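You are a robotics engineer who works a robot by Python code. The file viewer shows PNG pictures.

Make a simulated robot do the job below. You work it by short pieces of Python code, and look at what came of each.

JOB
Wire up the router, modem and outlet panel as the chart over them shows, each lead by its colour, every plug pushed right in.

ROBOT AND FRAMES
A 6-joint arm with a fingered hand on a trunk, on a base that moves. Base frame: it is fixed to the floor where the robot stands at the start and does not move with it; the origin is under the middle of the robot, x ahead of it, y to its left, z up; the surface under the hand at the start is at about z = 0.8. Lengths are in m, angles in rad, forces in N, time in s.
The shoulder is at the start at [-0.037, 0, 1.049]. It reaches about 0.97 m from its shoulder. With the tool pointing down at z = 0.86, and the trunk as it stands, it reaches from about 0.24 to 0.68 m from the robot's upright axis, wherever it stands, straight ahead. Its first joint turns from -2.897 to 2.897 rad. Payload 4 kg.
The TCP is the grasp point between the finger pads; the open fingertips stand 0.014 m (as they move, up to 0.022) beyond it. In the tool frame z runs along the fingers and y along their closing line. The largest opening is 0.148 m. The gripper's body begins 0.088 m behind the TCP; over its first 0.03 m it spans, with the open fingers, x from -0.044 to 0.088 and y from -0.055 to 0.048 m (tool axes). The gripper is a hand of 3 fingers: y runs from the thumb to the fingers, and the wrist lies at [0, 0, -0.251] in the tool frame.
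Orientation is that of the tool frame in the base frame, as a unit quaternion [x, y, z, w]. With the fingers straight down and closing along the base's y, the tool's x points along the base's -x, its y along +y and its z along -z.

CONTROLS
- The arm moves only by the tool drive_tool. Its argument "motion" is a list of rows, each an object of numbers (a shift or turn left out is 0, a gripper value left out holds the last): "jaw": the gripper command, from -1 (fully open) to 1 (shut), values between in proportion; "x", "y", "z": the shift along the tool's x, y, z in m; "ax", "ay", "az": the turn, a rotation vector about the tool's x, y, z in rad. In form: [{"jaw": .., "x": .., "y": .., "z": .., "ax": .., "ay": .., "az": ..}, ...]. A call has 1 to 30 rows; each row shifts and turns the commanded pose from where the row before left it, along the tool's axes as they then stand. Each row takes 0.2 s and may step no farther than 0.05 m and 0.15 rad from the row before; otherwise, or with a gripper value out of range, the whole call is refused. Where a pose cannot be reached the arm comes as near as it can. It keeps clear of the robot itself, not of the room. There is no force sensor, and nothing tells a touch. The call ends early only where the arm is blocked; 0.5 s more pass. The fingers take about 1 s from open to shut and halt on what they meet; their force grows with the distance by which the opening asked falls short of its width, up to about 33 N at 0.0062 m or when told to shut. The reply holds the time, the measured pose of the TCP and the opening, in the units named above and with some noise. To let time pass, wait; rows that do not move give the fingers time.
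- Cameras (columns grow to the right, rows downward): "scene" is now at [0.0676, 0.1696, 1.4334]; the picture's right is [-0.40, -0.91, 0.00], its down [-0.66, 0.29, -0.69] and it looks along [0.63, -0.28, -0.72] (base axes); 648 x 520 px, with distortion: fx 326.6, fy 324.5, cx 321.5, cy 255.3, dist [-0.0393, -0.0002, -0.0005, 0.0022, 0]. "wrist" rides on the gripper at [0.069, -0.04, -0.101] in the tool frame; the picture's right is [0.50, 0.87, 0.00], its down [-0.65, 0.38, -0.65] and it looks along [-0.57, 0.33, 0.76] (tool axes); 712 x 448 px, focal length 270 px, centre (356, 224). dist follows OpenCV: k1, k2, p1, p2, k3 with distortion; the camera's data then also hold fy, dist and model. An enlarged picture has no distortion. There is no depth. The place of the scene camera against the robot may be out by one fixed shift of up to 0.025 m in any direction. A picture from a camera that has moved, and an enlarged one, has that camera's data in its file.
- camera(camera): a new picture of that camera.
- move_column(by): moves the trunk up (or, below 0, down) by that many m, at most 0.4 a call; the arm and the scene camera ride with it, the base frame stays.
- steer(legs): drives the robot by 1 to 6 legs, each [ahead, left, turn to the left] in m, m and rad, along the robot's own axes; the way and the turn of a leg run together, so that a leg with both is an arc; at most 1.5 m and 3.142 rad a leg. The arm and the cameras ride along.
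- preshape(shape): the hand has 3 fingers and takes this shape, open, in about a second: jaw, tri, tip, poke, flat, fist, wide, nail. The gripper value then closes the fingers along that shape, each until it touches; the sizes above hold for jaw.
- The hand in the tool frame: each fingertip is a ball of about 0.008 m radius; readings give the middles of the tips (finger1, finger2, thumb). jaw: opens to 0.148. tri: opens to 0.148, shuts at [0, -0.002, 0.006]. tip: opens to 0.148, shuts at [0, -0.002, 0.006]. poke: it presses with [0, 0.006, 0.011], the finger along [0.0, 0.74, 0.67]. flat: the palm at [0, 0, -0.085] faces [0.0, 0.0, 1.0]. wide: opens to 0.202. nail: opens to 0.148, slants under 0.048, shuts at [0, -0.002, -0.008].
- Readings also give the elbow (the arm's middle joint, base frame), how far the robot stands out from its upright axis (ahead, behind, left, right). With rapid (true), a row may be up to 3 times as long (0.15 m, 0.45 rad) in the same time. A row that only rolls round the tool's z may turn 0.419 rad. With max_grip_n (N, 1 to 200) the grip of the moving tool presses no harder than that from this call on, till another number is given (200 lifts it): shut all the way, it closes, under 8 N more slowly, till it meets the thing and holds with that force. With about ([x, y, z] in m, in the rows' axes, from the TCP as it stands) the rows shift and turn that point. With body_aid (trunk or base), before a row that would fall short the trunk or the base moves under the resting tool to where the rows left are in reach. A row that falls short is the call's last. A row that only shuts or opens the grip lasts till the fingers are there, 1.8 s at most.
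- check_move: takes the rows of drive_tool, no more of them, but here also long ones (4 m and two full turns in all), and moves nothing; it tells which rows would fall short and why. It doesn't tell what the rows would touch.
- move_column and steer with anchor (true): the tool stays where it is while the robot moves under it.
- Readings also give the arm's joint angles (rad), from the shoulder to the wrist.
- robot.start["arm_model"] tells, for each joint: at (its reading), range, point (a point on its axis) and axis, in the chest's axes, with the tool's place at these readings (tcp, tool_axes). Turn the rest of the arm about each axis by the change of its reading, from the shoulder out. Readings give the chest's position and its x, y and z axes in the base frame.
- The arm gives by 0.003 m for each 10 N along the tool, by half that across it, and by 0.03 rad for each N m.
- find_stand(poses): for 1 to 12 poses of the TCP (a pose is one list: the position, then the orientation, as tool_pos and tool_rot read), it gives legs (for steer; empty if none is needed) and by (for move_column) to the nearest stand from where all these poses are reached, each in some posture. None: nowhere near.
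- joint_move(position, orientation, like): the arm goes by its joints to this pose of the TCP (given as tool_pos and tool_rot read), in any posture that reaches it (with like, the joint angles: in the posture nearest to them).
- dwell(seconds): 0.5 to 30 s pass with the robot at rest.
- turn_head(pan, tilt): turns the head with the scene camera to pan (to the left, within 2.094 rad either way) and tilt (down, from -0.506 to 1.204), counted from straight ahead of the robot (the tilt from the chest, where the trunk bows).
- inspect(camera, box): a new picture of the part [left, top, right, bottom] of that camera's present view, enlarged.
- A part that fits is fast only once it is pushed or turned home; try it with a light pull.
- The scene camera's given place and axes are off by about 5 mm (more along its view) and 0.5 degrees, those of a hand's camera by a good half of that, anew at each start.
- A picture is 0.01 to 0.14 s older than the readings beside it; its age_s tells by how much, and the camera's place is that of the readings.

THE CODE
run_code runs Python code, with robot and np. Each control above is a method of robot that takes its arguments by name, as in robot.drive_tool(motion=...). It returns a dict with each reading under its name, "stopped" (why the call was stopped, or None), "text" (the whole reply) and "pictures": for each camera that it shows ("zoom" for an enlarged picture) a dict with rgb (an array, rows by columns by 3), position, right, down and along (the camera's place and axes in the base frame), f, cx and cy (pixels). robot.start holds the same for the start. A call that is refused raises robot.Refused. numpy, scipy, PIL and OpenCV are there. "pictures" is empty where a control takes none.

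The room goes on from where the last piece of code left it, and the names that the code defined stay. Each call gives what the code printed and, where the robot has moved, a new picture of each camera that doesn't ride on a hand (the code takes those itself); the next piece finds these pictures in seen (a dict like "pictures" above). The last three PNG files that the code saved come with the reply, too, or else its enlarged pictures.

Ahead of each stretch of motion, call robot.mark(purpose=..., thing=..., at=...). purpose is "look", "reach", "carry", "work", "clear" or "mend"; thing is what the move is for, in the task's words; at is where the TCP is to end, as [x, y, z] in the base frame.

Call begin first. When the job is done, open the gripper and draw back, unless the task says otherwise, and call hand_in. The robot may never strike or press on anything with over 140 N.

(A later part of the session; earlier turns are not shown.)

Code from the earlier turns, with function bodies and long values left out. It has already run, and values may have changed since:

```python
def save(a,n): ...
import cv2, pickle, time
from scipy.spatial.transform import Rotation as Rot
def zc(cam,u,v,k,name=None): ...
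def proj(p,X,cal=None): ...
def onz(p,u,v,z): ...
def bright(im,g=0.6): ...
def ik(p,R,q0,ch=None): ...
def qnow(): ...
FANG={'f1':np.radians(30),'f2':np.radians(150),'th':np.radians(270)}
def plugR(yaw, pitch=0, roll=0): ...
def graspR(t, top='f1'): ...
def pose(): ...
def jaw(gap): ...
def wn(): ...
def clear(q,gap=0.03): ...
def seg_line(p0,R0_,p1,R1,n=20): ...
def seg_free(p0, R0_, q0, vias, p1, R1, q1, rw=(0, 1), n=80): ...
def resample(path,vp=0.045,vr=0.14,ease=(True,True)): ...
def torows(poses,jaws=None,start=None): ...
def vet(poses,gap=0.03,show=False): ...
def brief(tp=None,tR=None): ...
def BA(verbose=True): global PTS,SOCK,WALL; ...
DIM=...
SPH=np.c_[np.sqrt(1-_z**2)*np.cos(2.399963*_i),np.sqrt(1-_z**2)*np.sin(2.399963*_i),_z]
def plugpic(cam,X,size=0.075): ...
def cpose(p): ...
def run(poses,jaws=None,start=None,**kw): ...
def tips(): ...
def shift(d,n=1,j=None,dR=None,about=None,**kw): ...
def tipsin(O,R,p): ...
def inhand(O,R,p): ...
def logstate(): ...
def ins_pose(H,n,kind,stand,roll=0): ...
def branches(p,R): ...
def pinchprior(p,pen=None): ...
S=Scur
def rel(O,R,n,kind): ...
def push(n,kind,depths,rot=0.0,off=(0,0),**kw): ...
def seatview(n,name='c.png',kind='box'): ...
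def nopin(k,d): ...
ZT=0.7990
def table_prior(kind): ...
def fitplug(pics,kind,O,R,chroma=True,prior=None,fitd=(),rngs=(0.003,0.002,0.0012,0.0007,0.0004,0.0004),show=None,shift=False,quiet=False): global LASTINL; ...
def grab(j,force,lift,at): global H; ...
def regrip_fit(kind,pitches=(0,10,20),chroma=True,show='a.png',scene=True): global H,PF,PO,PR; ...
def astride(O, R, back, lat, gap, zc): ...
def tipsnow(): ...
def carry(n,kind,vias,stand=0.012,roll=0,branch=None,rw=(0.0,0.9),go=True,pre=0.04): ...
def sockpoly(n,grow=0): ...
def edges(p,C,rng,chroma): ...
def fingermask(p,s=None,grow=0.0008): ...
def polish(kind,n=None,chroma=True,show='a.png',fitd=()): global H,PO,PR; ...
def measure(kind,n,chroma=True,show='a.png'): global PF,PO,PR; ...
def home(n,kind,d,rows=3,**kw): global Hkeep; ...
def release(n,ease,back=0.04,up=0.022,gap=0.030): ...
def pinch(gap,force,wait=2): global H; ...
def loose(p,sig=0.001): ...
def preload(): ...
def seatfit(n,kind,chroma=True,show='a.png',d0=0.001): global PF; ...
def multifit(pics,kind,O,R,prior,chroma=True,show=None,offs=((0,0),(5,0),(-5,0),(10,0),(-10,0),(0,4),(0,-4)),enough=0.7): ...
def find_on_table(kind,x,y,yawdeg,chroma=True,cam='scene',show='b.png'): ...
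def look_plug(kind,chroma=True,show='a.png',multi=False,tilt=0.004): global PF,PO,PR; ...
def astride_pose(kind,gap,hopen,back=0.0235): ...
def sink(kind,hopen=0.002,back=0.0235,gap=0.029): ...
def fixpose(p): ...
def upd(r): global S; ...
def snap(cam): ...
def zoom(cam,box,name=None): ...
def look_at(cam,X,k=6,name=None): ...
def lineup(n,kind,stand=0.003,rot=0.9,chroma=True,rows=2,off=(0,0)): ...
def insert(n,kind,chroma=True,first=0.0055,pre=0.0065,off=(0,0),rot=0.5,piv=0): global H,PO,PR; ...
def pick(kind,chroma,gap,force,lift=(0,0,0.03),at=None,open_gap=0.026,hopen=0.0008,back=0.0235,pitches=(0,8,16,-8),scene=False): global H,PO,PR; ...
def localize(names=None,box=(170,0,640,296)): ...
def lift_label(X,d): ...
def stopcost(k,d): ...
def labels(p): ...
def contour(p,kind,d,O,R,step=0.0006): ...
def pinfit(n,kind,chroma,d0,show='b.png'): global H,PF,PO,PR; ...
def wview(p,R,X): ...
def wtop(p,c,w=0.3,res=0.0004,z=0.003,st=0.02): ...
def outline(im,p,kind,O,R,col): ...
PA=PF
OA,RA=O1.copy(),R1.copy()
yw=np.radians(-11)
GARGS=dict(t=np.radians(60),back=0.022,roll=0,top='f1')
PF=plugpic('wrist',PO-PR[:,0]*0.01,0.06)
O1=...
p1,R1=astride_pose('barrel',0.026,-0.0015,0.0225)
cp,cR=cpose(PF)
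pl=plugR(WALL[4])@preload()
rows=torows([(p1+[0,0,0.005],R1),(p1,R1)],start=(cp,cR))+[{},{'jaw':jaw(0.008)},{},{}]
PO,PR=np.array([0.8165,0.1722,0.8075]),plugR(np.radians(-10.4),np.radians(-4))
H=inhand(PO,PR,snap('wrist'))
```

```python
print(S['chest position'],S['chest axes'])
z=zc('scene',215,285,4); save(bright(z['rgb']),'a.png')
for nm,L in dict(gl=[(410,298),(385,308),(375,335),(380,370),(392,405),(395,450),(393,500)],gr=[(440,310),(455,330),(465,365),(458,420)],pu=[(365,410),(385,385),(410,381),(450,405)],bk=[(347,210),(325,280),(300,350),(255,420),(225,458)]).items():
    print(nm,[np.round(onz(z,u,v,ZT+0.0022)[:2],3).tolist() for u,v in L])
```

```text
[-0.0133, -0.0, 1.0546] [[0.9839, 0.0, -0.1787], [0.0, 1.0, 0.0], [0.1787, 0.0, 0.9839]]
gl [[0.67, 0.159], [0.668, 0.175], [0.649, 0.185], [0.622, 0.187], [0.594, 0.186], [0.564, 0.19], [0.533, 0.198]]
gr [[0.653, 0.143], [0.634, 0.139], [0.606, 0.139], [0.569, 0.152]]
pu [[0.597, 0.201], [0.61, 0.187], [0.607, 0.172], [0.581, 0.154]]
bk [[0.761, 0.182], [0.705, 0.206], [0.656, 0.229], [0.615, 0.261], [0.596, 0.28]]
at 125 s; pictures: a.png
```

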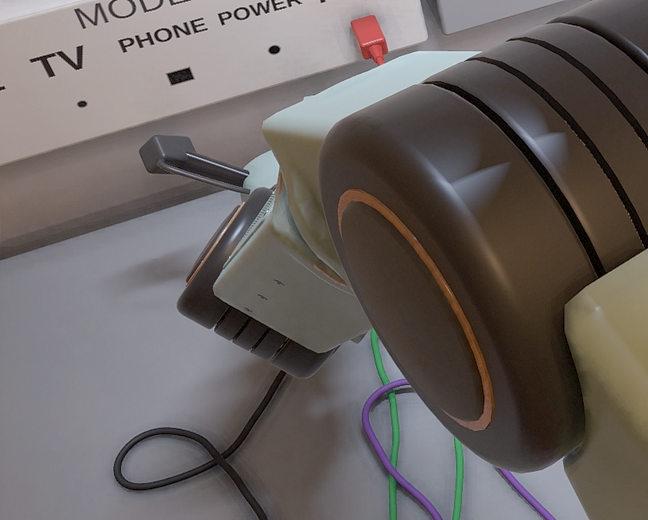

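```python
p,R=pose(); cp,cR=cpose(PF); Pm=cp+cR@np.mean(S['fingertips'][1:],0); print(Pm)
tgt=np.array([0.652,0.184,Pm[2]+0.012]); d=tgt-Pm
poses=resample(seg_free(p,R,qnow(),[p+[-0.012,0.001,0.010],p+[-0.07,0.005,0.024]],p+d,R,ik(p+d,R,qnow())[0]),vp=0.04); vet(poses,0.012)
robot.mark(purpose='mend',thing='black lead, seat the plug deeper in the fingers',at=(p+d-[0,0,0.013]).tolist())
run(poses); print(tips()); regrip_fit('barrel',pitches=(0,6,-6,12),chroma=False,scene=False)
w=snap('wrist'); save(bright(w['rgb']),'b.png'); save(wtop(w,(0.65,0.18),0.14,0.0002,0.0022,0.01),'c.png')
```

```text
[0.7973 0.1768 0.8092]
rows 6 maxdq 0.15 ikerr 0.0000 limit 0.68 q_end [-0.48  0.71  1.89  0.87 -0.82  0.65] {'table': (0.009, 'tip', 0), 'wall': (0.03, 'tip', 0), 'right': (0.506, 'fore', 0), 'low': (0.02, 'kn', 0), 'up': (0.104, 'cam', 0)}
t 126.5 pos [0.6479 0.184  0.828 ] gap 0.0094 q [-0.48  0.71  1.9   0.86 -0.83  0.66] stopped None | err mm [-1.8 -0.5  0. ] rot [ 0.0007 -0.002   0.0033]
(array([0.0084, 0.0157, 0.0136]), [0.0041, 0.0061, 0.0059])
plug [0.6725 0.1797 0.8163] ypr deg [-9.6 -1.5  0.1] inl ['69/88'] {} 
[[-16.0, 1.3, 16.1], [-21.8, -13.3, 3.0], [-22.7, 12.9, 1.6]]
at 126 s; pictures: scene, a.png, b.png, c.png
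```

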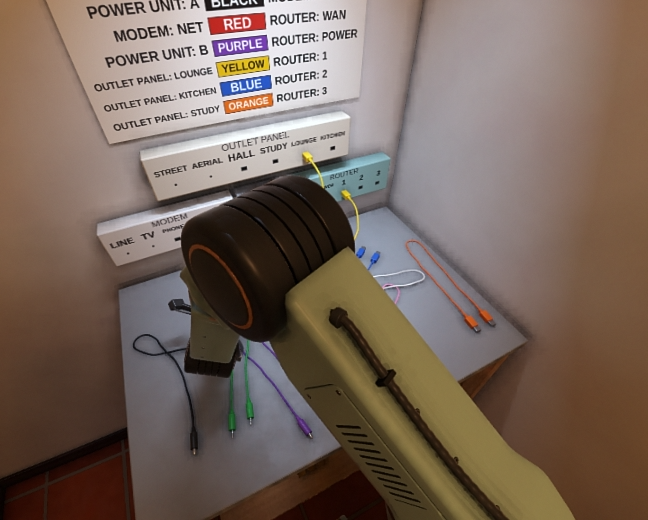

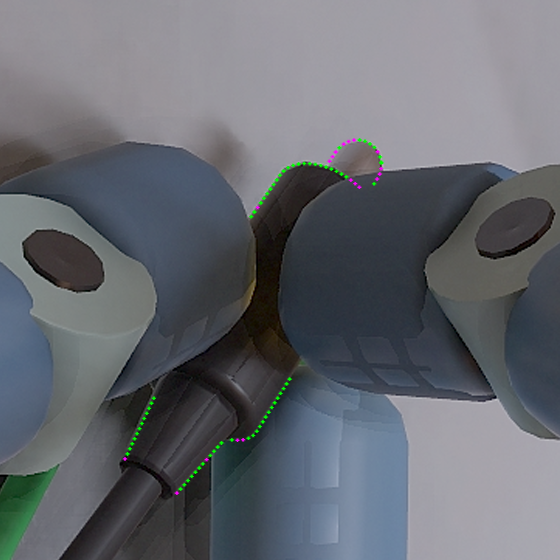

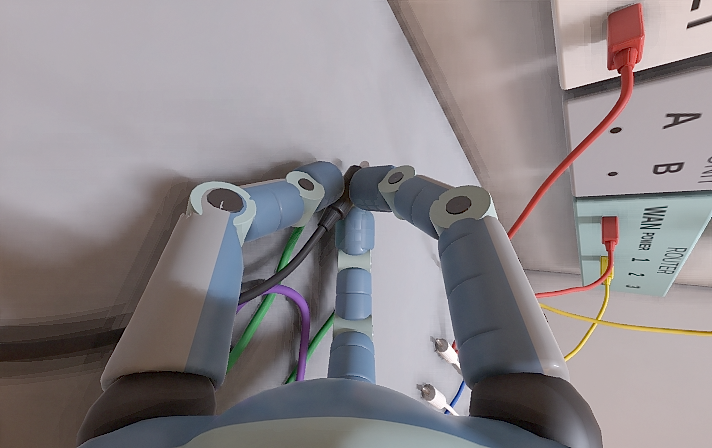

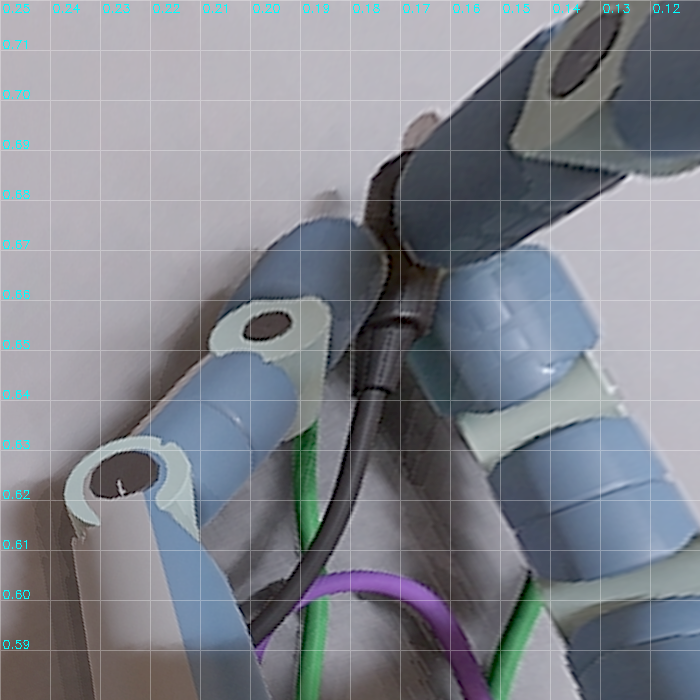

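```python
p,R=pose()
poses=[(p+[-0.0025,0.0038,-0.004],R),(p+[-0.0025,0.0038,-0.009],R),(p+[-0.0025,0.0038,-0.0135],R),(p+[-0.0025,0.0038,-0.0135],R)]
run(poses,max_grip_n=2.5); print(tips(),preload())
H=(H[0]+R.T@[0,0,0.0025],H[1]); regrip_fit('barrel',pitches=(0,6,-6,12),chroma=False,scene=False)
w=snap('wrist'); save(bright(w['rgb']),'b.png')
```

```text
t 127.5 pos [0.6473 0.1861 0.8164] gap 0.0099 q [-0.48  0.74  1.89  0.85 -0.85  0.68] stopped None | err mm [ 1.9 -1.7  1.9] rot [-0.0017 -0.0029 -0.0003]
(array([0.0095, 0.0143, 0.0115]), [0.004, 0.0061, 0.005]) [-0.0009  0.001  -0.0025]
plug [0.6714 0.1826 0.8109] ypr deg [-5.6 -5.  -0.2] inl ['74/96'] {} 
[[-15.3, 1.2, 13.6], [-22.2, -12.0, 1.6], [-22.5, 12.3, 0.4]]
at 128 s; pictures: scene, a.png, b.png
```

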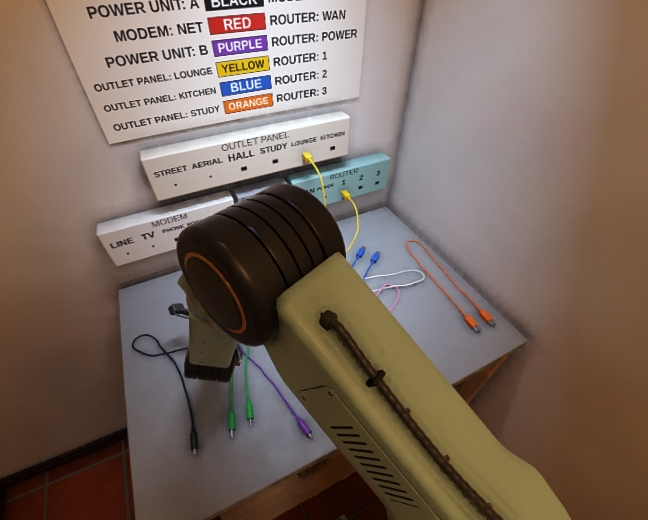

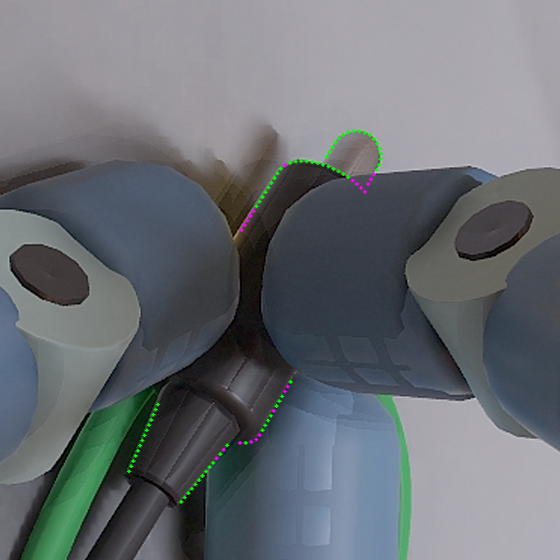

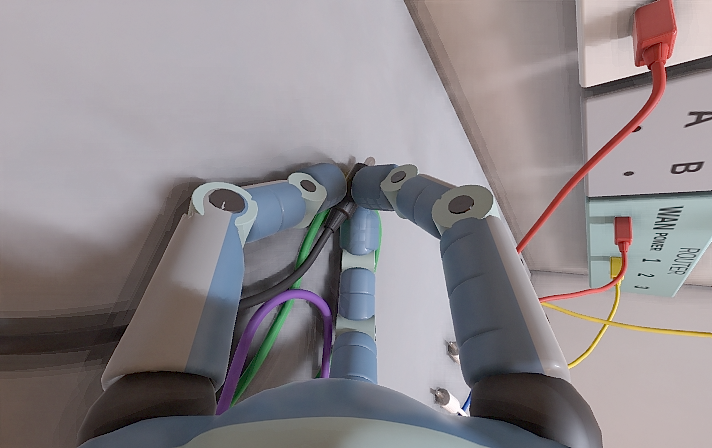

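```python
p,R=pose()
run([(p+[0,0,-0.0035],R),(p+[0,0,-0.0035],R)]); print(tips(),preload())
H=(H[0]+R.T@[0,0,0.0015],H[1]); regrip_fit('barrel',pitches=(0,6,-6),chroma=False,scene=False)
w=snap('wrist'); save(bright(w['rgb']),'b.png')
```

```text
t 128.1 pos [0.647  0.187  0.8155] gap 0.0099 q [-0.48  0.74  1.89  0.85 -0.85  0.68] stopped None | err mm [-0.3  0.9  2.6] rot [ 0.0023 -0.0058  0.0023]
(array([0.0095, 0.0143, 0.0115]), [0.004, 0.0061, 0.005]) [-0.001   0.0005 -0.0053]
plug [0.6728 0.184  0.8101] ypr deg [-5.1 -4.5 -0.3] inl ['71/95'] {} 
[[-15.6, 1.2, 12.8], [-22.4, -12.0, 0.6], [-22.5, 12.3, -0.6]]
at 128 s; pictures: scene, a.png, b.png
```

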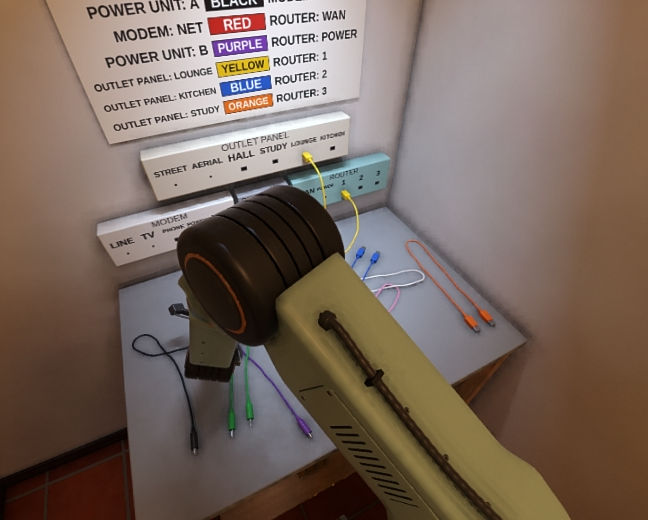

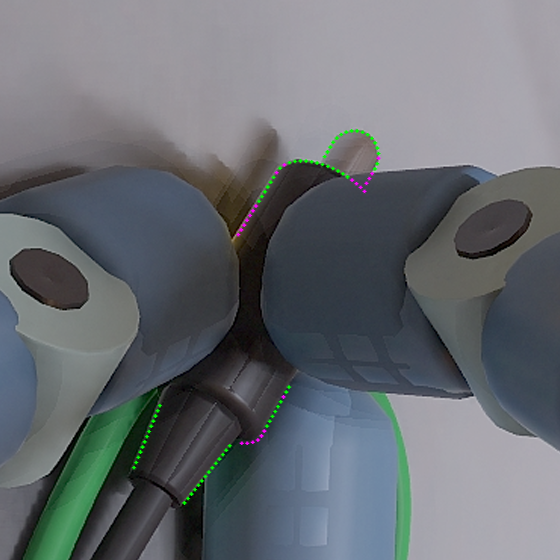

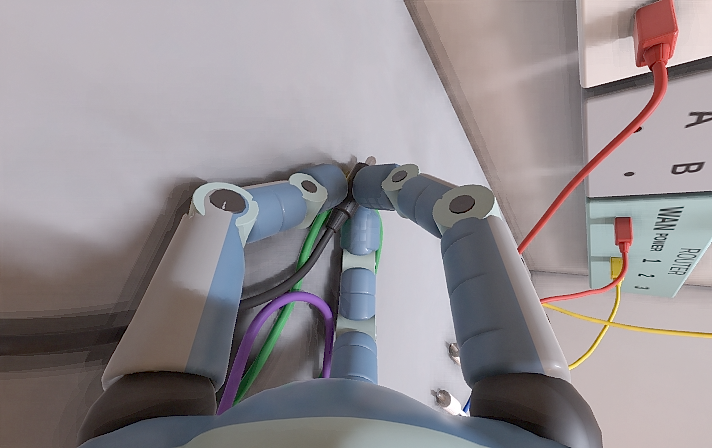

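```python
p,R=pose()
ip,iR=ins_pose(H,'MPOW','barrel',0.005); q0=qnow(); q1=min(branches(ip,iR),key=lambda q:np.abs(q-q0)[3:].sum())
poses=resample(seg_free(p,R,q0,[p+[0.004,0,0.022],p+[0.05,0.005,0.085],ip-wn()*0.022+[0,0,0.003]],ip,iR,q1,rw=(0.1,0.9))); vet(poses,0.012)
pl=plugR(WALL[4])@preload()
robot.mark(purpose='carry',thing='black lead to MODEM POWER',at=ip.tolist())
rows=[{}]+torows(poses,start=(p+pl,R))
upd(robot.drive_tool(motion=rows,max_grip_n=5)); brief(ip,iR); print(tips())
localize(); regrip_fit('barrel',pitches=(0,6,-6,12),chroma=False,scene=False); rel(PO,PR,'MPOW','barrel'); seatview('MPOW',kind='barrel');
```

```text
rows 6 maxdq 0.19 ikerr 0.0000 limit 0.67 q_end [-0.37  0.61  1.57  1.16 -0.39  0.09] {'table': (0.014, 'tip', 0), 'wall': (0.063, 'tip', 5), 'right': (0.484, 'fore', 4), 'low': (0.018, 'tip', 5), 'up': (0.063, 'kn', 5)}
t 130.0 pos [0.7511 0.1954 0.9312] gap 0.0106 q [-0.37  0.61  1.56  1.21 -0.39  0.04] stopped None | err mm [ 1.2  0.5 -0.8] rot [-0.0008  0.0118 -0.0047]
(array([0.0082, 0.0158, 0.0131]), [0.0042, 0.0066, 0.0064])
loc ['PHONE', 'MPOW'] 9 [ 0.74  0.56  0.03  0.99  0.04 -0.13] rms mm 0.05
plug [0.7765 0.1932 0.9202] ypr deg [-2.1  9.9 -1.1] inl ['27/84'] {} 
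[[-18.2, 1.5, 12.9], [-22.2, -12.5, -2.1], [-22.8, 12.6, -2.0]]
tip vs MPOW (in,left,up) mm [-2.9  -1.66 -6.38] ypr [-5.4  9.9 -1.1]
at 130 s; pictures: scene, a.png, c.png
```

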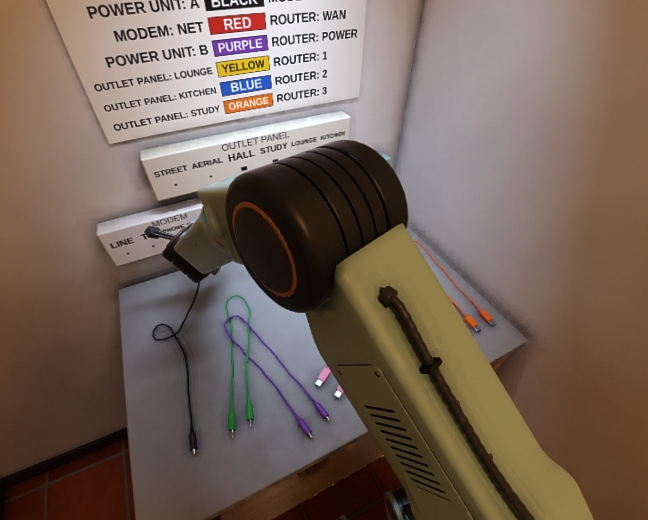

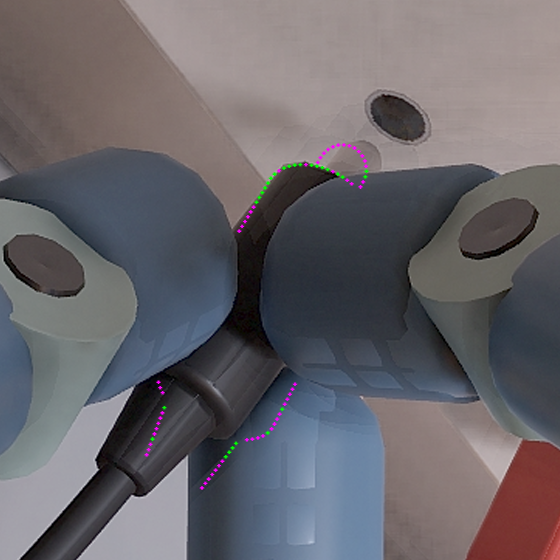

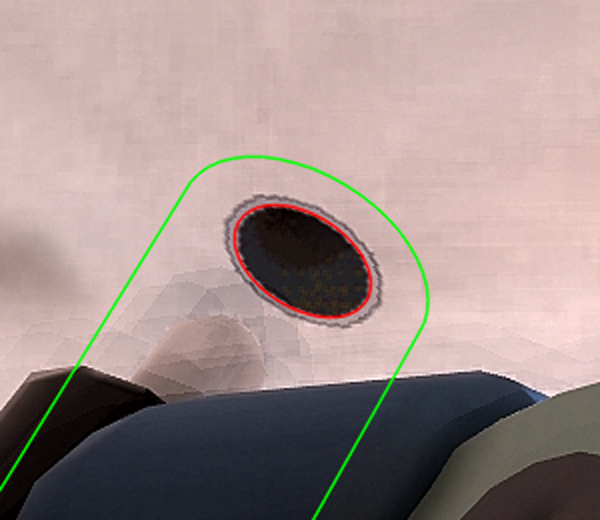

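```python
def handfit(kind,chroma,hs=(-2,0.5,3),pits=(-6,0,6),yaws=(0,),along=22.0,show='a.png',t=None):
    """fit plug in pinch from guesses built on the fingertips"""
    global H,PF,PO,PR
    t=GARGS['t'] if t is None else t
    p0=snap('wrist'); cp,cR=cpose(p0); Pm=cp+cR@np.mean(S['fingertips'][1:],0); Rp=cR@graspR(t).T
    PF=plugpic('wrist',Pm+Rp[:,0]*0.008,0.066); best=None
    for h in hs:
        for pit in pits:
            for yw in yaws:
                Rg=Rp@plugR(np.radians(yw),np.radians(pit)); Og=Pm+Rg@[along*0.001,0,-h*0.001]
                O,R,d=fitplug([PF],kind,Og,Rg,prior=pinchprior(PF),chroma=chroma,quiet=True,rngs=(0.002,0.0012,0.0007,0.0004))
                if best is None or LASTINL>best[0]: best=(LASTINL,O,R)
    PO,PR,d=fitplug([PF],kind,best[1],best[2],prior=pinchprior(PF),chroma=chroma,show=show,rngs=(0.0007,0.0005,0.0004,0.0004)); H=inhand(PO,PR,PF)
    print('tips in plug',tipsin(PO,PR,PF).tolist(),'in-hand ypr',np.round(Rot.from_matrix(Rp.T@PR).as_euler('ZYX',degrees=True),1))
handfit('barrel',False); rel(PO,PR,'MPOW','barrel')
```

```text
plug [0.7766 0.1934 0.9211] ypr deg [-1.8 -1.3 -0. ] inl ['56/90'] {} 
tips in plug [[-15.5, 1.6, 15.2], [-22.3, -12.7, 1.6], [-22.9, 12.4, 1.3]] in-hand ypr [-0.3 -6.   0. ]
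tip vs MPOW (in,left,up) mm [-2.62 -1.44 -3.51] ypr [-5.2 -1.3 -0. ]
at 130 s; pictures: a.png
```

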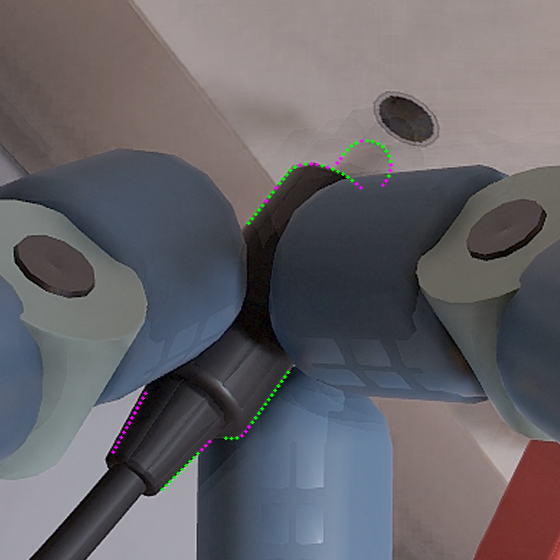

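```python
O_,R_,d_=fitplug([PA],'barrel',OA,RA,chroma=False,rngs=(0.0008,0.0008,0.0007,0.0006,0.0005,0.0004,0.0004),fitd=('L','b0','b1','l','w'),show='b.png')
cp,cR=cpose(PF); T=cp+np.array(S['fingertips'])@cR.T
im=bright(PF['rgb']).copy()
for t_ in T:
    h=cv2.convexHull(proj(PF,t_+SPH*0.008).astype(np.float32)); cv2.polylines(im,[np.round(h*8).astype(np.int32)],True,(255,255,0),1,cv2.LINE_AA,3)
outline(im,PF,'barrel',PO,PR,(0,255,0)); save(cv2.resize(im,None,fx=1.6,fy=1.6,interpolation=cv2.INTER_CUBIC),'a.png')
```

```text
plug [0.813  0.1744 0.8115] ypr deg [-11.7  -2.2   0. ] inl ['129/146'] {'L': 27.23, 'b0': 4.45, 'b1': 3.08, 'l': 10.41, 'w': 5.39}
at 130 s; pictures: b.png, a.png
```

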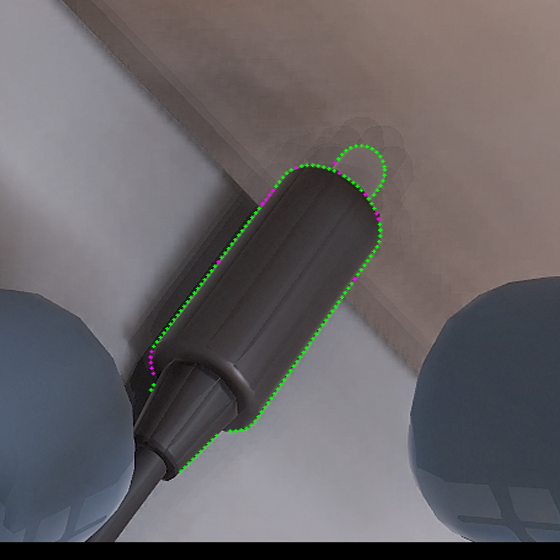

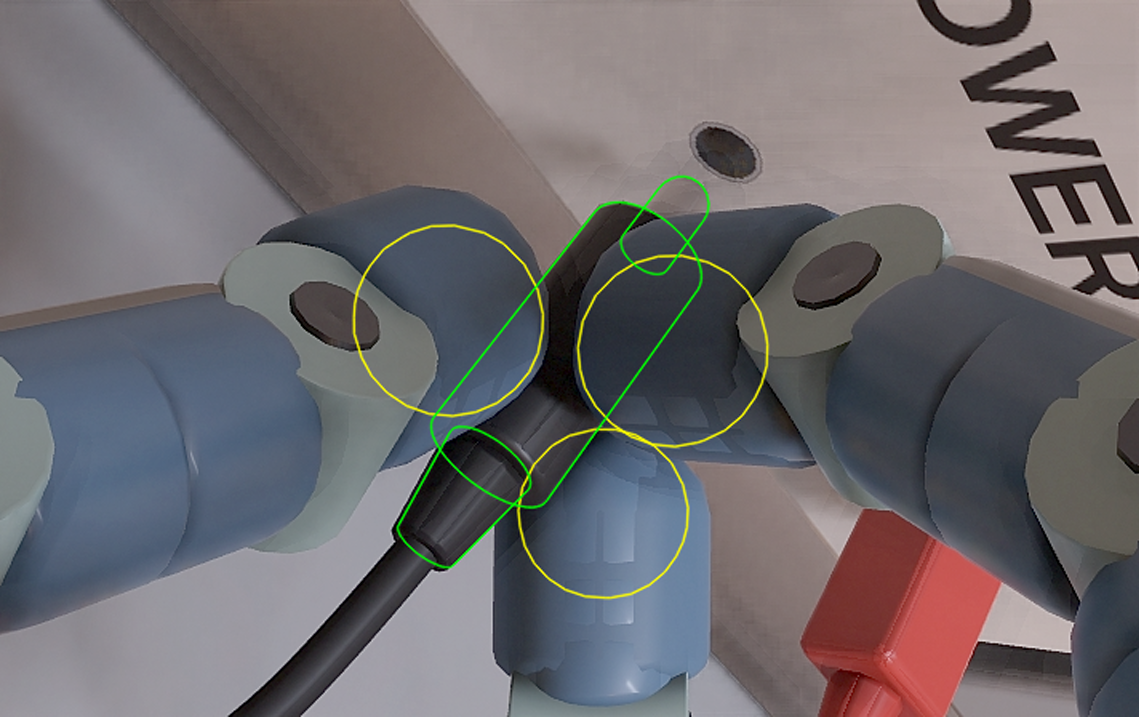

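```python
DIM['barrel'].update(L=0.0274,b0=0.00445,b1=0.00308,l=0.0102)
handfit('barrel',False,hs=(0.5,2),pits=(-9,-6,-3),along=22.5); rel(PO,PR,'MPOW','barrel')
e=lineup('MPOW','barrel',stand=0.0015,rot=0.9,chroma=False,rows=2)
```

```text
plug [0.7764 0.1933 0.921 ] ypr deg [-2.5 -0.7 -0.1] inl ['76/91'] {} 
tips in plug [[-15.5, 1.5, 15.2], [-22.0, -12.9, 1.5], [-22.9, 12.2, 1.2]] in-hand ypr [-1.  -5.4  0.1]
tip vs MPOW (in,left,up) mm [-2.42 -1.66 -3.74] ypr [-5.9 -0.7 -0.1]
t 131.1 pos [0.7533 0.1941 0.9364] gap 0.0102 q [-0.33  0.59  1.58  1.05 -0.29  0.13] stopped None | err mm [-0.3 -0.2  0.7] rot [ 0.0042  0.0018 -0.0003]
(array([0.0082, 0.0143, 0.0122]), [0.0042, 0.0054, 0.0068])
loc ['PHONE'] 9 [-0.92 -0.81  0.97  0.5  -0.02 -0.23] rms mm 0.06
plug [0.7769 0.1937 0.9258] ypr deg [ 2.5 -0.   0.1] inl ['61/83'] {} 
tip vs MPOW (in,left,up) mm [-1.84 -0.44  0.92] ypr [-0.9 -0.   0.1]
[[-15.5, 1.3, 14.8], [-22.1, -12.3, 3.0], [-21.8, 11.7, 1.7]]
at 131 s; pictures: scene, a.png, c.png
```

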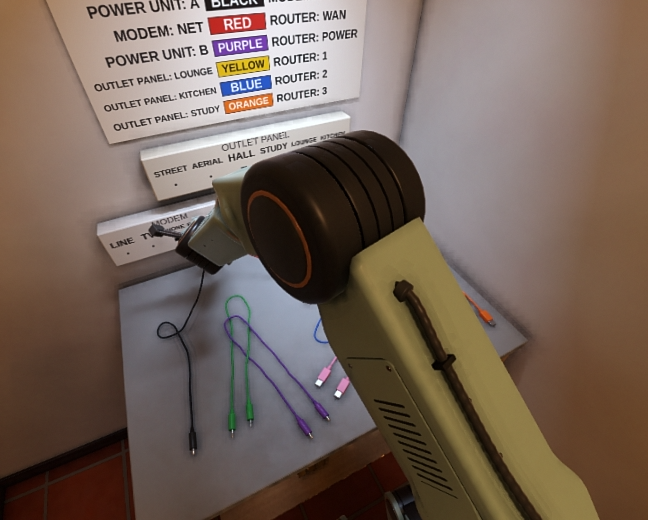

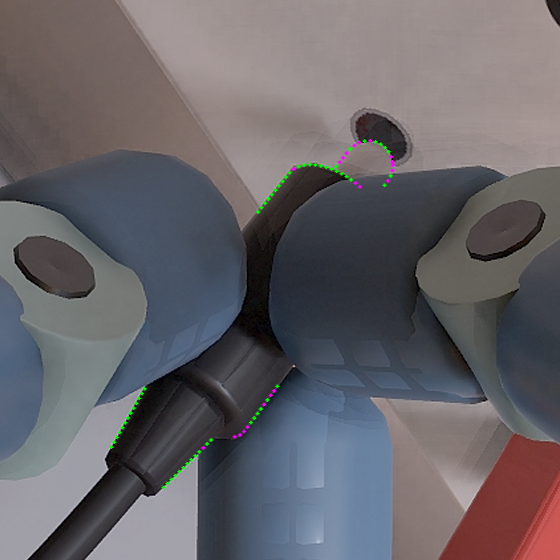

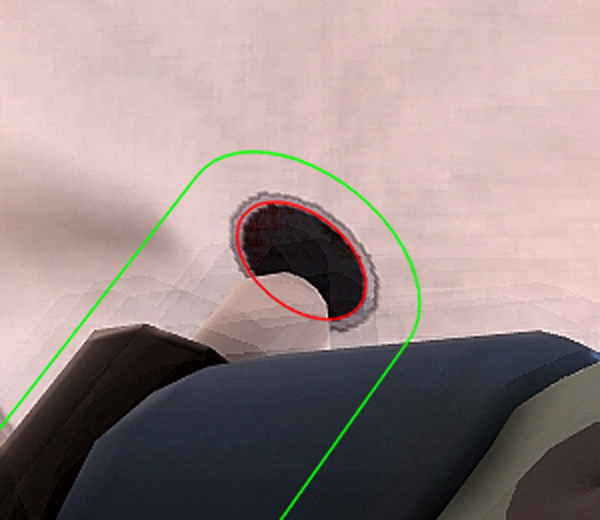

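```python
def htool():
    e=np.array([np.cos(FANG['f1']),np.sin(FANG['f1']),0]); q=(-0.5*0.0138*e+[0,0,0.006]-H[0])@H[1]; return np.round(q*1000,2)
print(htool(),preload())
push('MPOW','barrel',[0.0015],rot=0.5,off=(0,0.0004)); print(tips(),preload()); e=measure('barrel','MPOW',False); seatview('MPOW',kind='barrel'); print(htool())
```

```text
[-22.74   1.11   1.42] [-0.0012 -0.001  -0.0017]
t 131.6 pos [0.7562 0.1929 0.9335] gap 0.0102 q [-0.33  0.6   1.57  1.03 -0.28  0.13] stopped None | err mm [-0.4 -1.2 -2.3] rot [0.001  0.0005 0.0019]
(array([0.0082, 0.0143, 0.0122]), [0.0042, 0.0054, 0.0068]) [-0.0007  0.0004  0.0009]
loc ['PHONE'] 9 [ 0.29 -0.57  0.92  0.29 -0.13 -0.16] rms mm 0.04
plug [0.7798 0.1939 0.9244] ypr deg [ 3.2 -0.5  0.1] inl ['59/75'] {} 
tip vs MPOW (in,left,up) mm [ 1.03 -0.24 -0.4 ] ypr [-0.2 -0.5  0.1]
[-22.56   1.12   1.5 ]
at 132 s; pictures: scene, a.png, c.png
```

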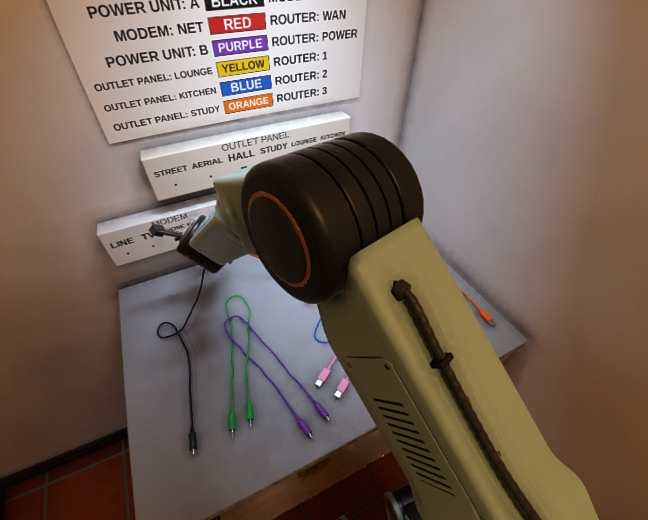

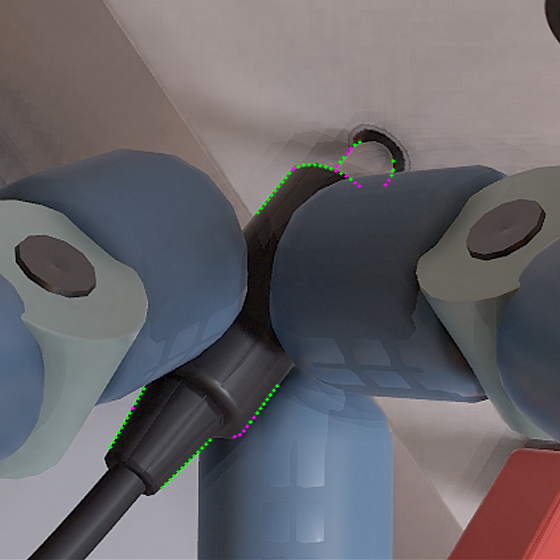

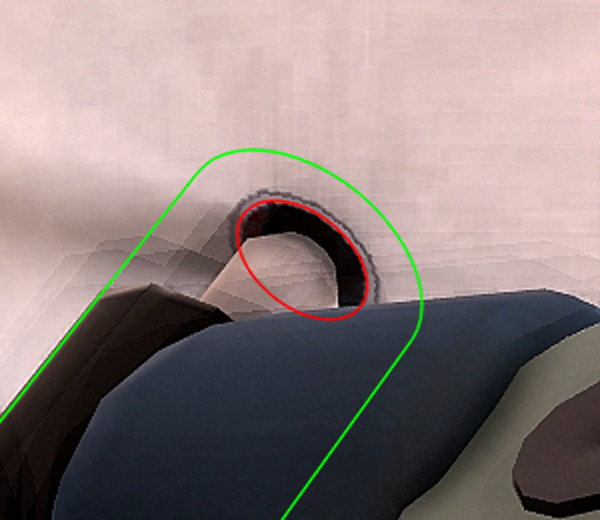

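```python
push('MPOW','barrel',[0.004],rot=0.0,off=(0,0.0002)); print(tips(),preload()); e=measure('barrel','MPOW',False); seatview('MPOW',kind='barrel'); print(htool())
```

```text
t 132.1 pos [0.7579 0.1957 0.9352] gap 0.0102 q [-0.33  0.6   1.56  1.06 -0.27  0.1 ] stopped None | err mm [-1.4  1.6 -0.2] rot [ 0.0009  0.0005 -0.0006]
(array([0.0082, 0.0143, 0.0122]), [0.0042, 0.0054, 0.0068]) [ 0.0004 -0.0021 -0.0001]
loc ['PHONE'] 11 [-0.2  -1.28  1.31  0.09  0.04 -0.09] rms mm 0.04
plug [0.7809 0.1943 0.9247] ypr deg [2.1 0.8 0.1] inl ['52/65'] {} 
tip vs MPOW (in,left,up) mm [ 2.17 -0.16 -0.31] ypr [-1.2  0.8  0.1]
[-22.11   1.26   1.83]
at 132 s; pictures: scene, a.png, c.png
```

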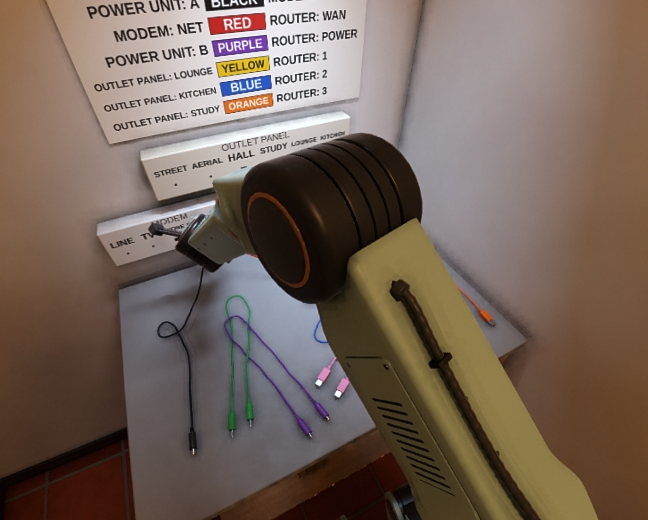

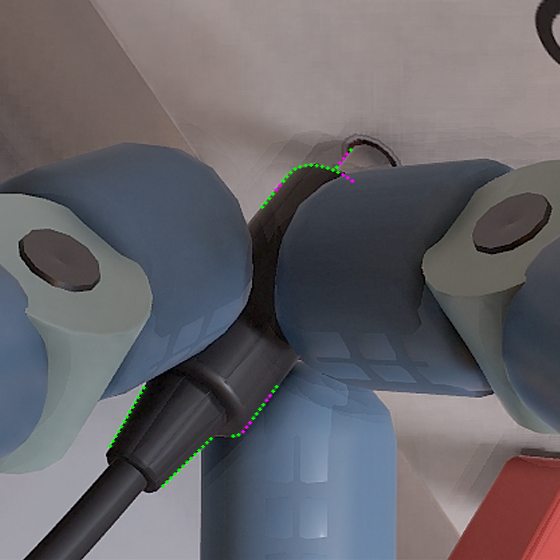

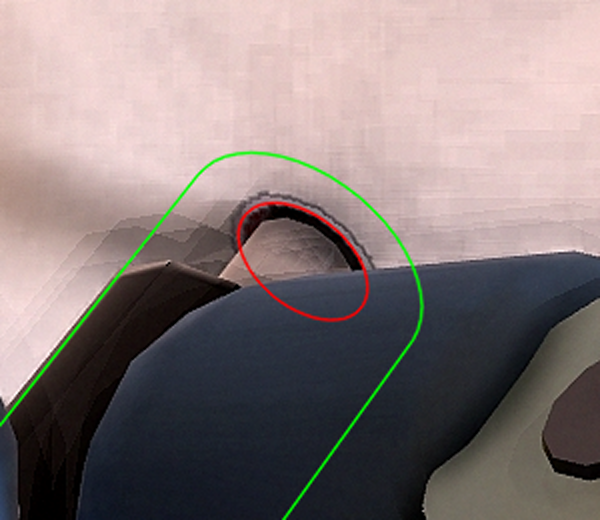

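```python
upd(robot.drive_tool(motion=shift(wn()*0.0025,1))); brief(); print(tips(),preload()); e=measure('barrel','MPOW',False); seatview('MPOW',kind='barrel'); print(htool())
```

```text
t 132.8 pos [0.7592 0.1931 0.937 ] gap 0.0097 q [-0.33  0.6   1.55  1.08 -0.27  0.08] stopped None
(array([0.007 , 0.0134, 0.0122]), [0.0042, 0.0062, 0.0068]) [ 0.0013  0.0004 -0.0018]
loc ['PHONE'] 11 [ 0.75  0.    1.36  0.42 -0.18 -0.05] rms mm 0.04
plug [0.7819 0.1945 0.9254] ypr deg [1.1 4.2 0.1] inl ['52/64'] {} 
tip vs MPOW (in,left,up) mm [ 3.1  -0.14 -0.2 ] ypr [-2.3  4.2  0.1]
[-21.16   0.68   0.92]
at 133 s; pictures: scene, a.png, c.png
```

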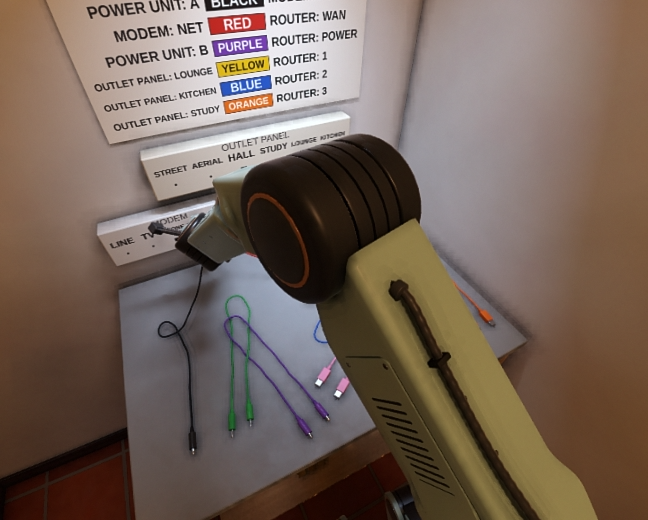

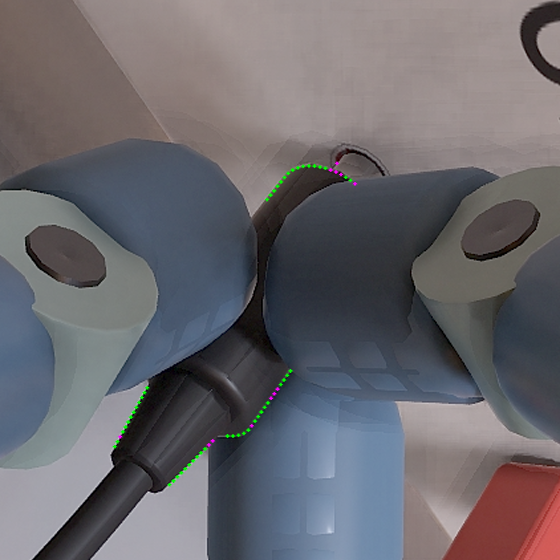

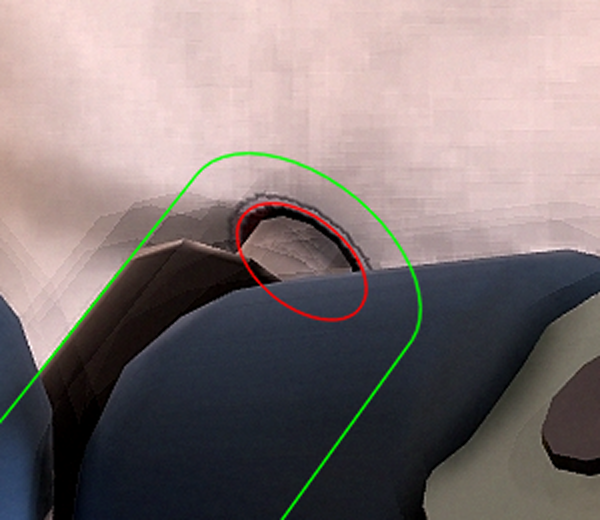

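```python
print(tipsin(PO,PR,PF).tolist()); pinfit('MPOW','barrel',False,0.007); print(htool())
```

```text
[[-15.5, 1.1, 13.8], [-19.6, -11.5, 2.1], [-20.6, 11.3, 1.2]]
plug [0.7817 0.1946 0.9254] ypr deg [ 0.8  4.6 -0.1] inl ['52/65'] {} 
face mm [-7.2   0.3   0.58]
[[-15.4, 0.9, 13.6], [-19.4, -11.7, 1.9], [-20.5, 11.2, 1.1]]
tip vs MPOW (in,left,up) mm [ 2.96 -0.14 -0.24] ypr [-2.5  4.6 -0.1]
[-21.03   0.56   0.74]
at 133 s; pictures: b.png
```

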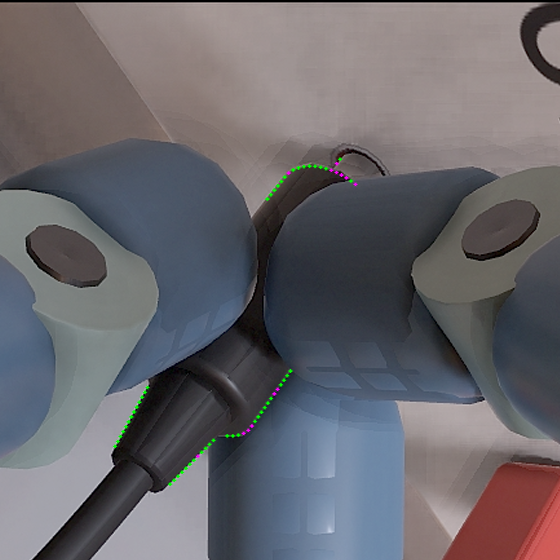

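```python
Rw=plugR(WALL[4])
upd(robot.drive_tool(motion=shift(Rw@[0.004,-0.0008,-0.0008],1))); brief(); print(tips(),preload()); localize(); pinfit('MPOW','barrel',False,0.0045); seatview('MPOW',kind='barrel'); print(htool())
```

```text
t 133.4 pos [0.7639 0.1944 0.9354] gap 0.0084 q [-0.33  0.61  1.53  1.1  -0.26  0.06] stopped None
(array([0.006 , 0.0122, 0.01  ]), [0.0029, 0.0051, 0.0043]) [ 0.0015 -0.0011 -0.0016]
loc ['PHONE', 'A'] 11 [-1.27 -0.98  2.03  0.16  0.08 -0.87] rms mm 0.06
plug [0.7831 0.1943 0.9242] ypr deg [ 2.6 -6.9  0.1] inl ['37/44'] {} 
face mm [-5.88  0.01 -0.68]
[[-10.6, 1.1, 17.1], [-15.4, -10.7, 8.1], [-17.0, 9.8, 8.2]]
tip vs MPOW (in,left,up) mm [ 4.24 -0.12  0.55] ypr [-0.7 -6.9  0.1]
[-16.98   1.     5.45]
at 133 s; pictures: scene, b.png, c.png
```

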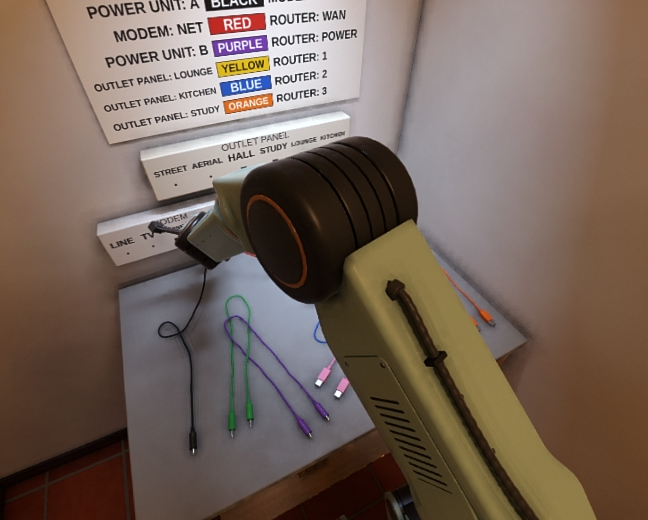

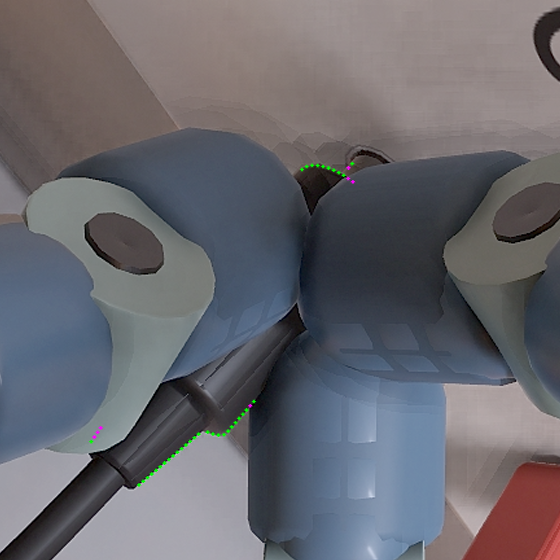

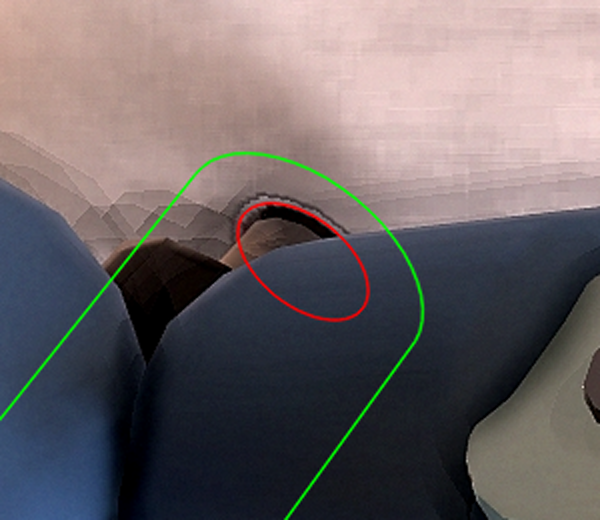

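```python
p,R=pose()
robot.mark(purpose='mend',thing='black lead, grip the started plug anew',at=(p+Rw@[-0.010,0,-0.012]).tolist())
rows=torows([(p+Rw@[-0.002,0,0.0005],R),(p+Rw@[-0.004,0,0.001],R),(p+Rw@[-0.010,0,0.0],R)],[jaw(0.026),None,None])
upd(robot.drive_tool(motion=rows)); brief(); print(tips(),preload())
def hangfit(n,kind,chroma,d0,pits=(-3,-8,-13),dds=(0,0.002,-0.002),show='b.png'):
    global PO,PR,PF,H
    PF=plugpic('wrist',SOCK[n]-wn()*(0.014+d0),0.062); Rw=plugR(WALL[4]); best=None
    def pr(O,R):
        s=((SOCK[n]-O)@Rw[:,0]+0.001)/(R[:,0]@Rw[:,0]); return ((O+R[:,0]*s-SOCK[n])@Rw)[1:]/0.0002
    for dd in dds:
        for pit in pits:
            R0=Rw@plugR(0,np.radians(pit)); O,R,d=fitplug([PF],kind,SOCK[n]-R0[:,0]*(d0+dd),R0,prior=pr,chroma=chroma,rngs=(0.002,0.0012,0.0007,0.0004),quiet=True)
            if best is None or LASTINL>best[0]: best=(LASTINL,O,R)
    PO,PR,d=fitplug([PF],kind,best[1],best[2],prior=pr,chroma=chroma,rngs=(0.0006,0.0004,0.0004),show=show); H=inhand(PO,PR,PF)
    print('face mm',np.round((PO-SOCK[n])@Rw*1000,2)); print(tipsin(PO,PR,PF).tolist()); return rel(PO,PR,n,kind)
localize(); hangfit('MPOW','barrel',False,0.006); save(bright(snap('wrist')['rgb']),'a.png')
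```

```text
t 134.4 pos [0.7557 0.1936 0.9343] gap 0.0261 q [-0.33  0.6   1.57  1.03 -0.28  0.13] stopped None
(array([0.0209, 0.0215, 0.022 ]), [0.0061, 0.0068, 0.0061]) [-0.0009 -0.0002  0.0001]
loc ['PHONE', 'A'] 9 [-0.52 -0.24  1.44  1.25  0.05 -0.38] rms mm 0.06
plug [0.7827 0.1945 0.9241] ypr deg [ 2.1 -5.1  0.1] inl ['120/142'] {} 
face mm [-6.23  0.19 -0.72]
[[-7.5, 0.3, 25.2], [-27.5, -17.2, -0.1], [-28.8, 20.1, 1.1]]
tip vs MPOW (in,left,up) mm [ 3.93 -0.03  0.19] ypr [-1.2 -5.1  0.1]
at 134 s; pictures: scene, b.png, a.png
```

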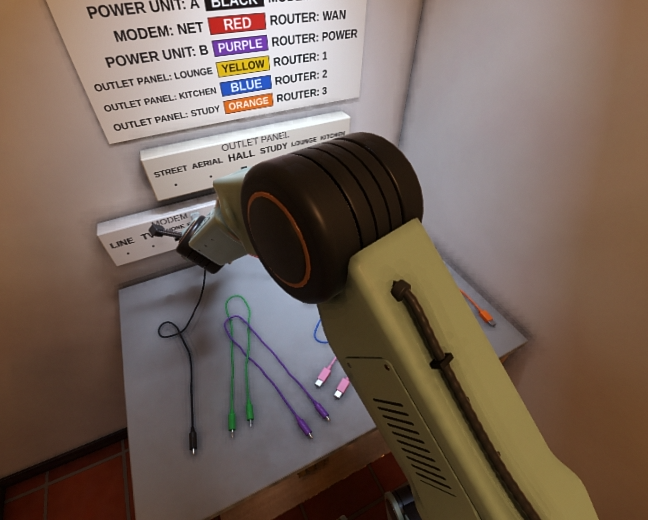

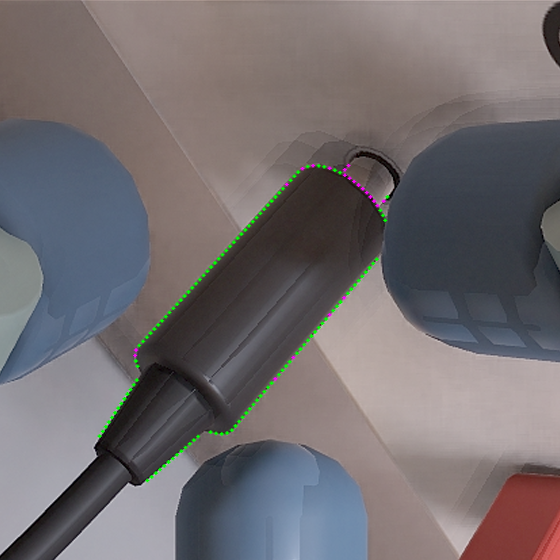

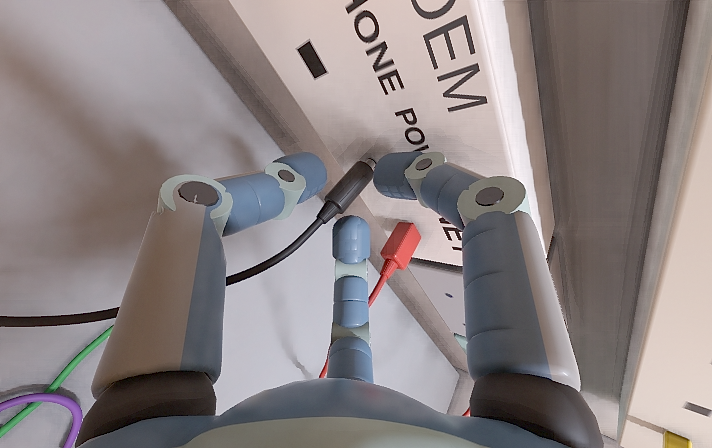

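```python
E1=np.array([np.cos(FANG['f1']),np.sin(FANG['f1']),0])
def cage_pose(O,R,t,along=-0.0245,h=-0.0055,r=0.016):
    ypr=Rot.from_matrix(R).as_euler('ZYX'); Rp=plugR(ypr[0],ypr[1],0); Rt=Rp@graspR(t)
    return O+Rp@[along,0,h]-Rt@(-0.5*r*E1+[0,0,0.006]),Rt
p1,R1=cage_pose(PO,PR,np.radians(57)); st=cpose(PF); poses=seg_line(*st,p1,R1,2)[1:]; vet(poses,0.026)
rows=torows(poses,start=st)+[{},{'jaw':jaw(0.004)},{}]
upd(robot.drive_tool(motion=rows,max_grip_n=14)); brief(p1,R1); print(tips(),preload())
localize(); hangfit('MPOW','barrel',False,0.006,pits=(0,-5,-9)); seatview('MPOW',kind='barrel');
```

```text
rows 2 maxdq 0.22 ikerr 0.0000 limit 0.94 q_end [-0.35  0.64  1.63  0.7  -0.47  0.49] {'table': (0.108, 'tip', 1), 'wall': (0.053, 'tip', 0), 'right': (0.475, 'fore', 0), 'low': (0.008, 'tip', 0), 'up': (0.058, 'kn', 0)}
t 136.7 pos [0.7578 0.1927 0.927 ] gap 0.0112 q [-0.35  0.63  1.63  0.7  -0.47  0.49] stopped None | err mm [ 0.5 -0.8  0.6] rot [-0.0029  0.0016  0.0047]
(array([0.0138, 0.0136, 0.0102]), [0.0045, 0.0054, 0.005]) [-0.0014 -0.0007 -0.0016]
loc ['PHONE'] 8 [ 0.35 -0.71  0.06  0.41 -0.11 -0.16] rms mm 0.05
plug [0.782  0.1941 0.9252] ypr deg [3.6 1.4 0. ] inl ['62/72'] {} 
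face mm [-6.99 -0.14  0.3 ]
[[-14.6, 0.6, 12.1], [-23.0, -11.6, -5.9], [-22.3, 9.7, -4.8]]
tip vs MPOW (in,left,up) mm [ 3.2  -0.09  0.05] ypr [0.3 1.4 0. ]
at 137 s; pictures: scene, b.png, c.png
```

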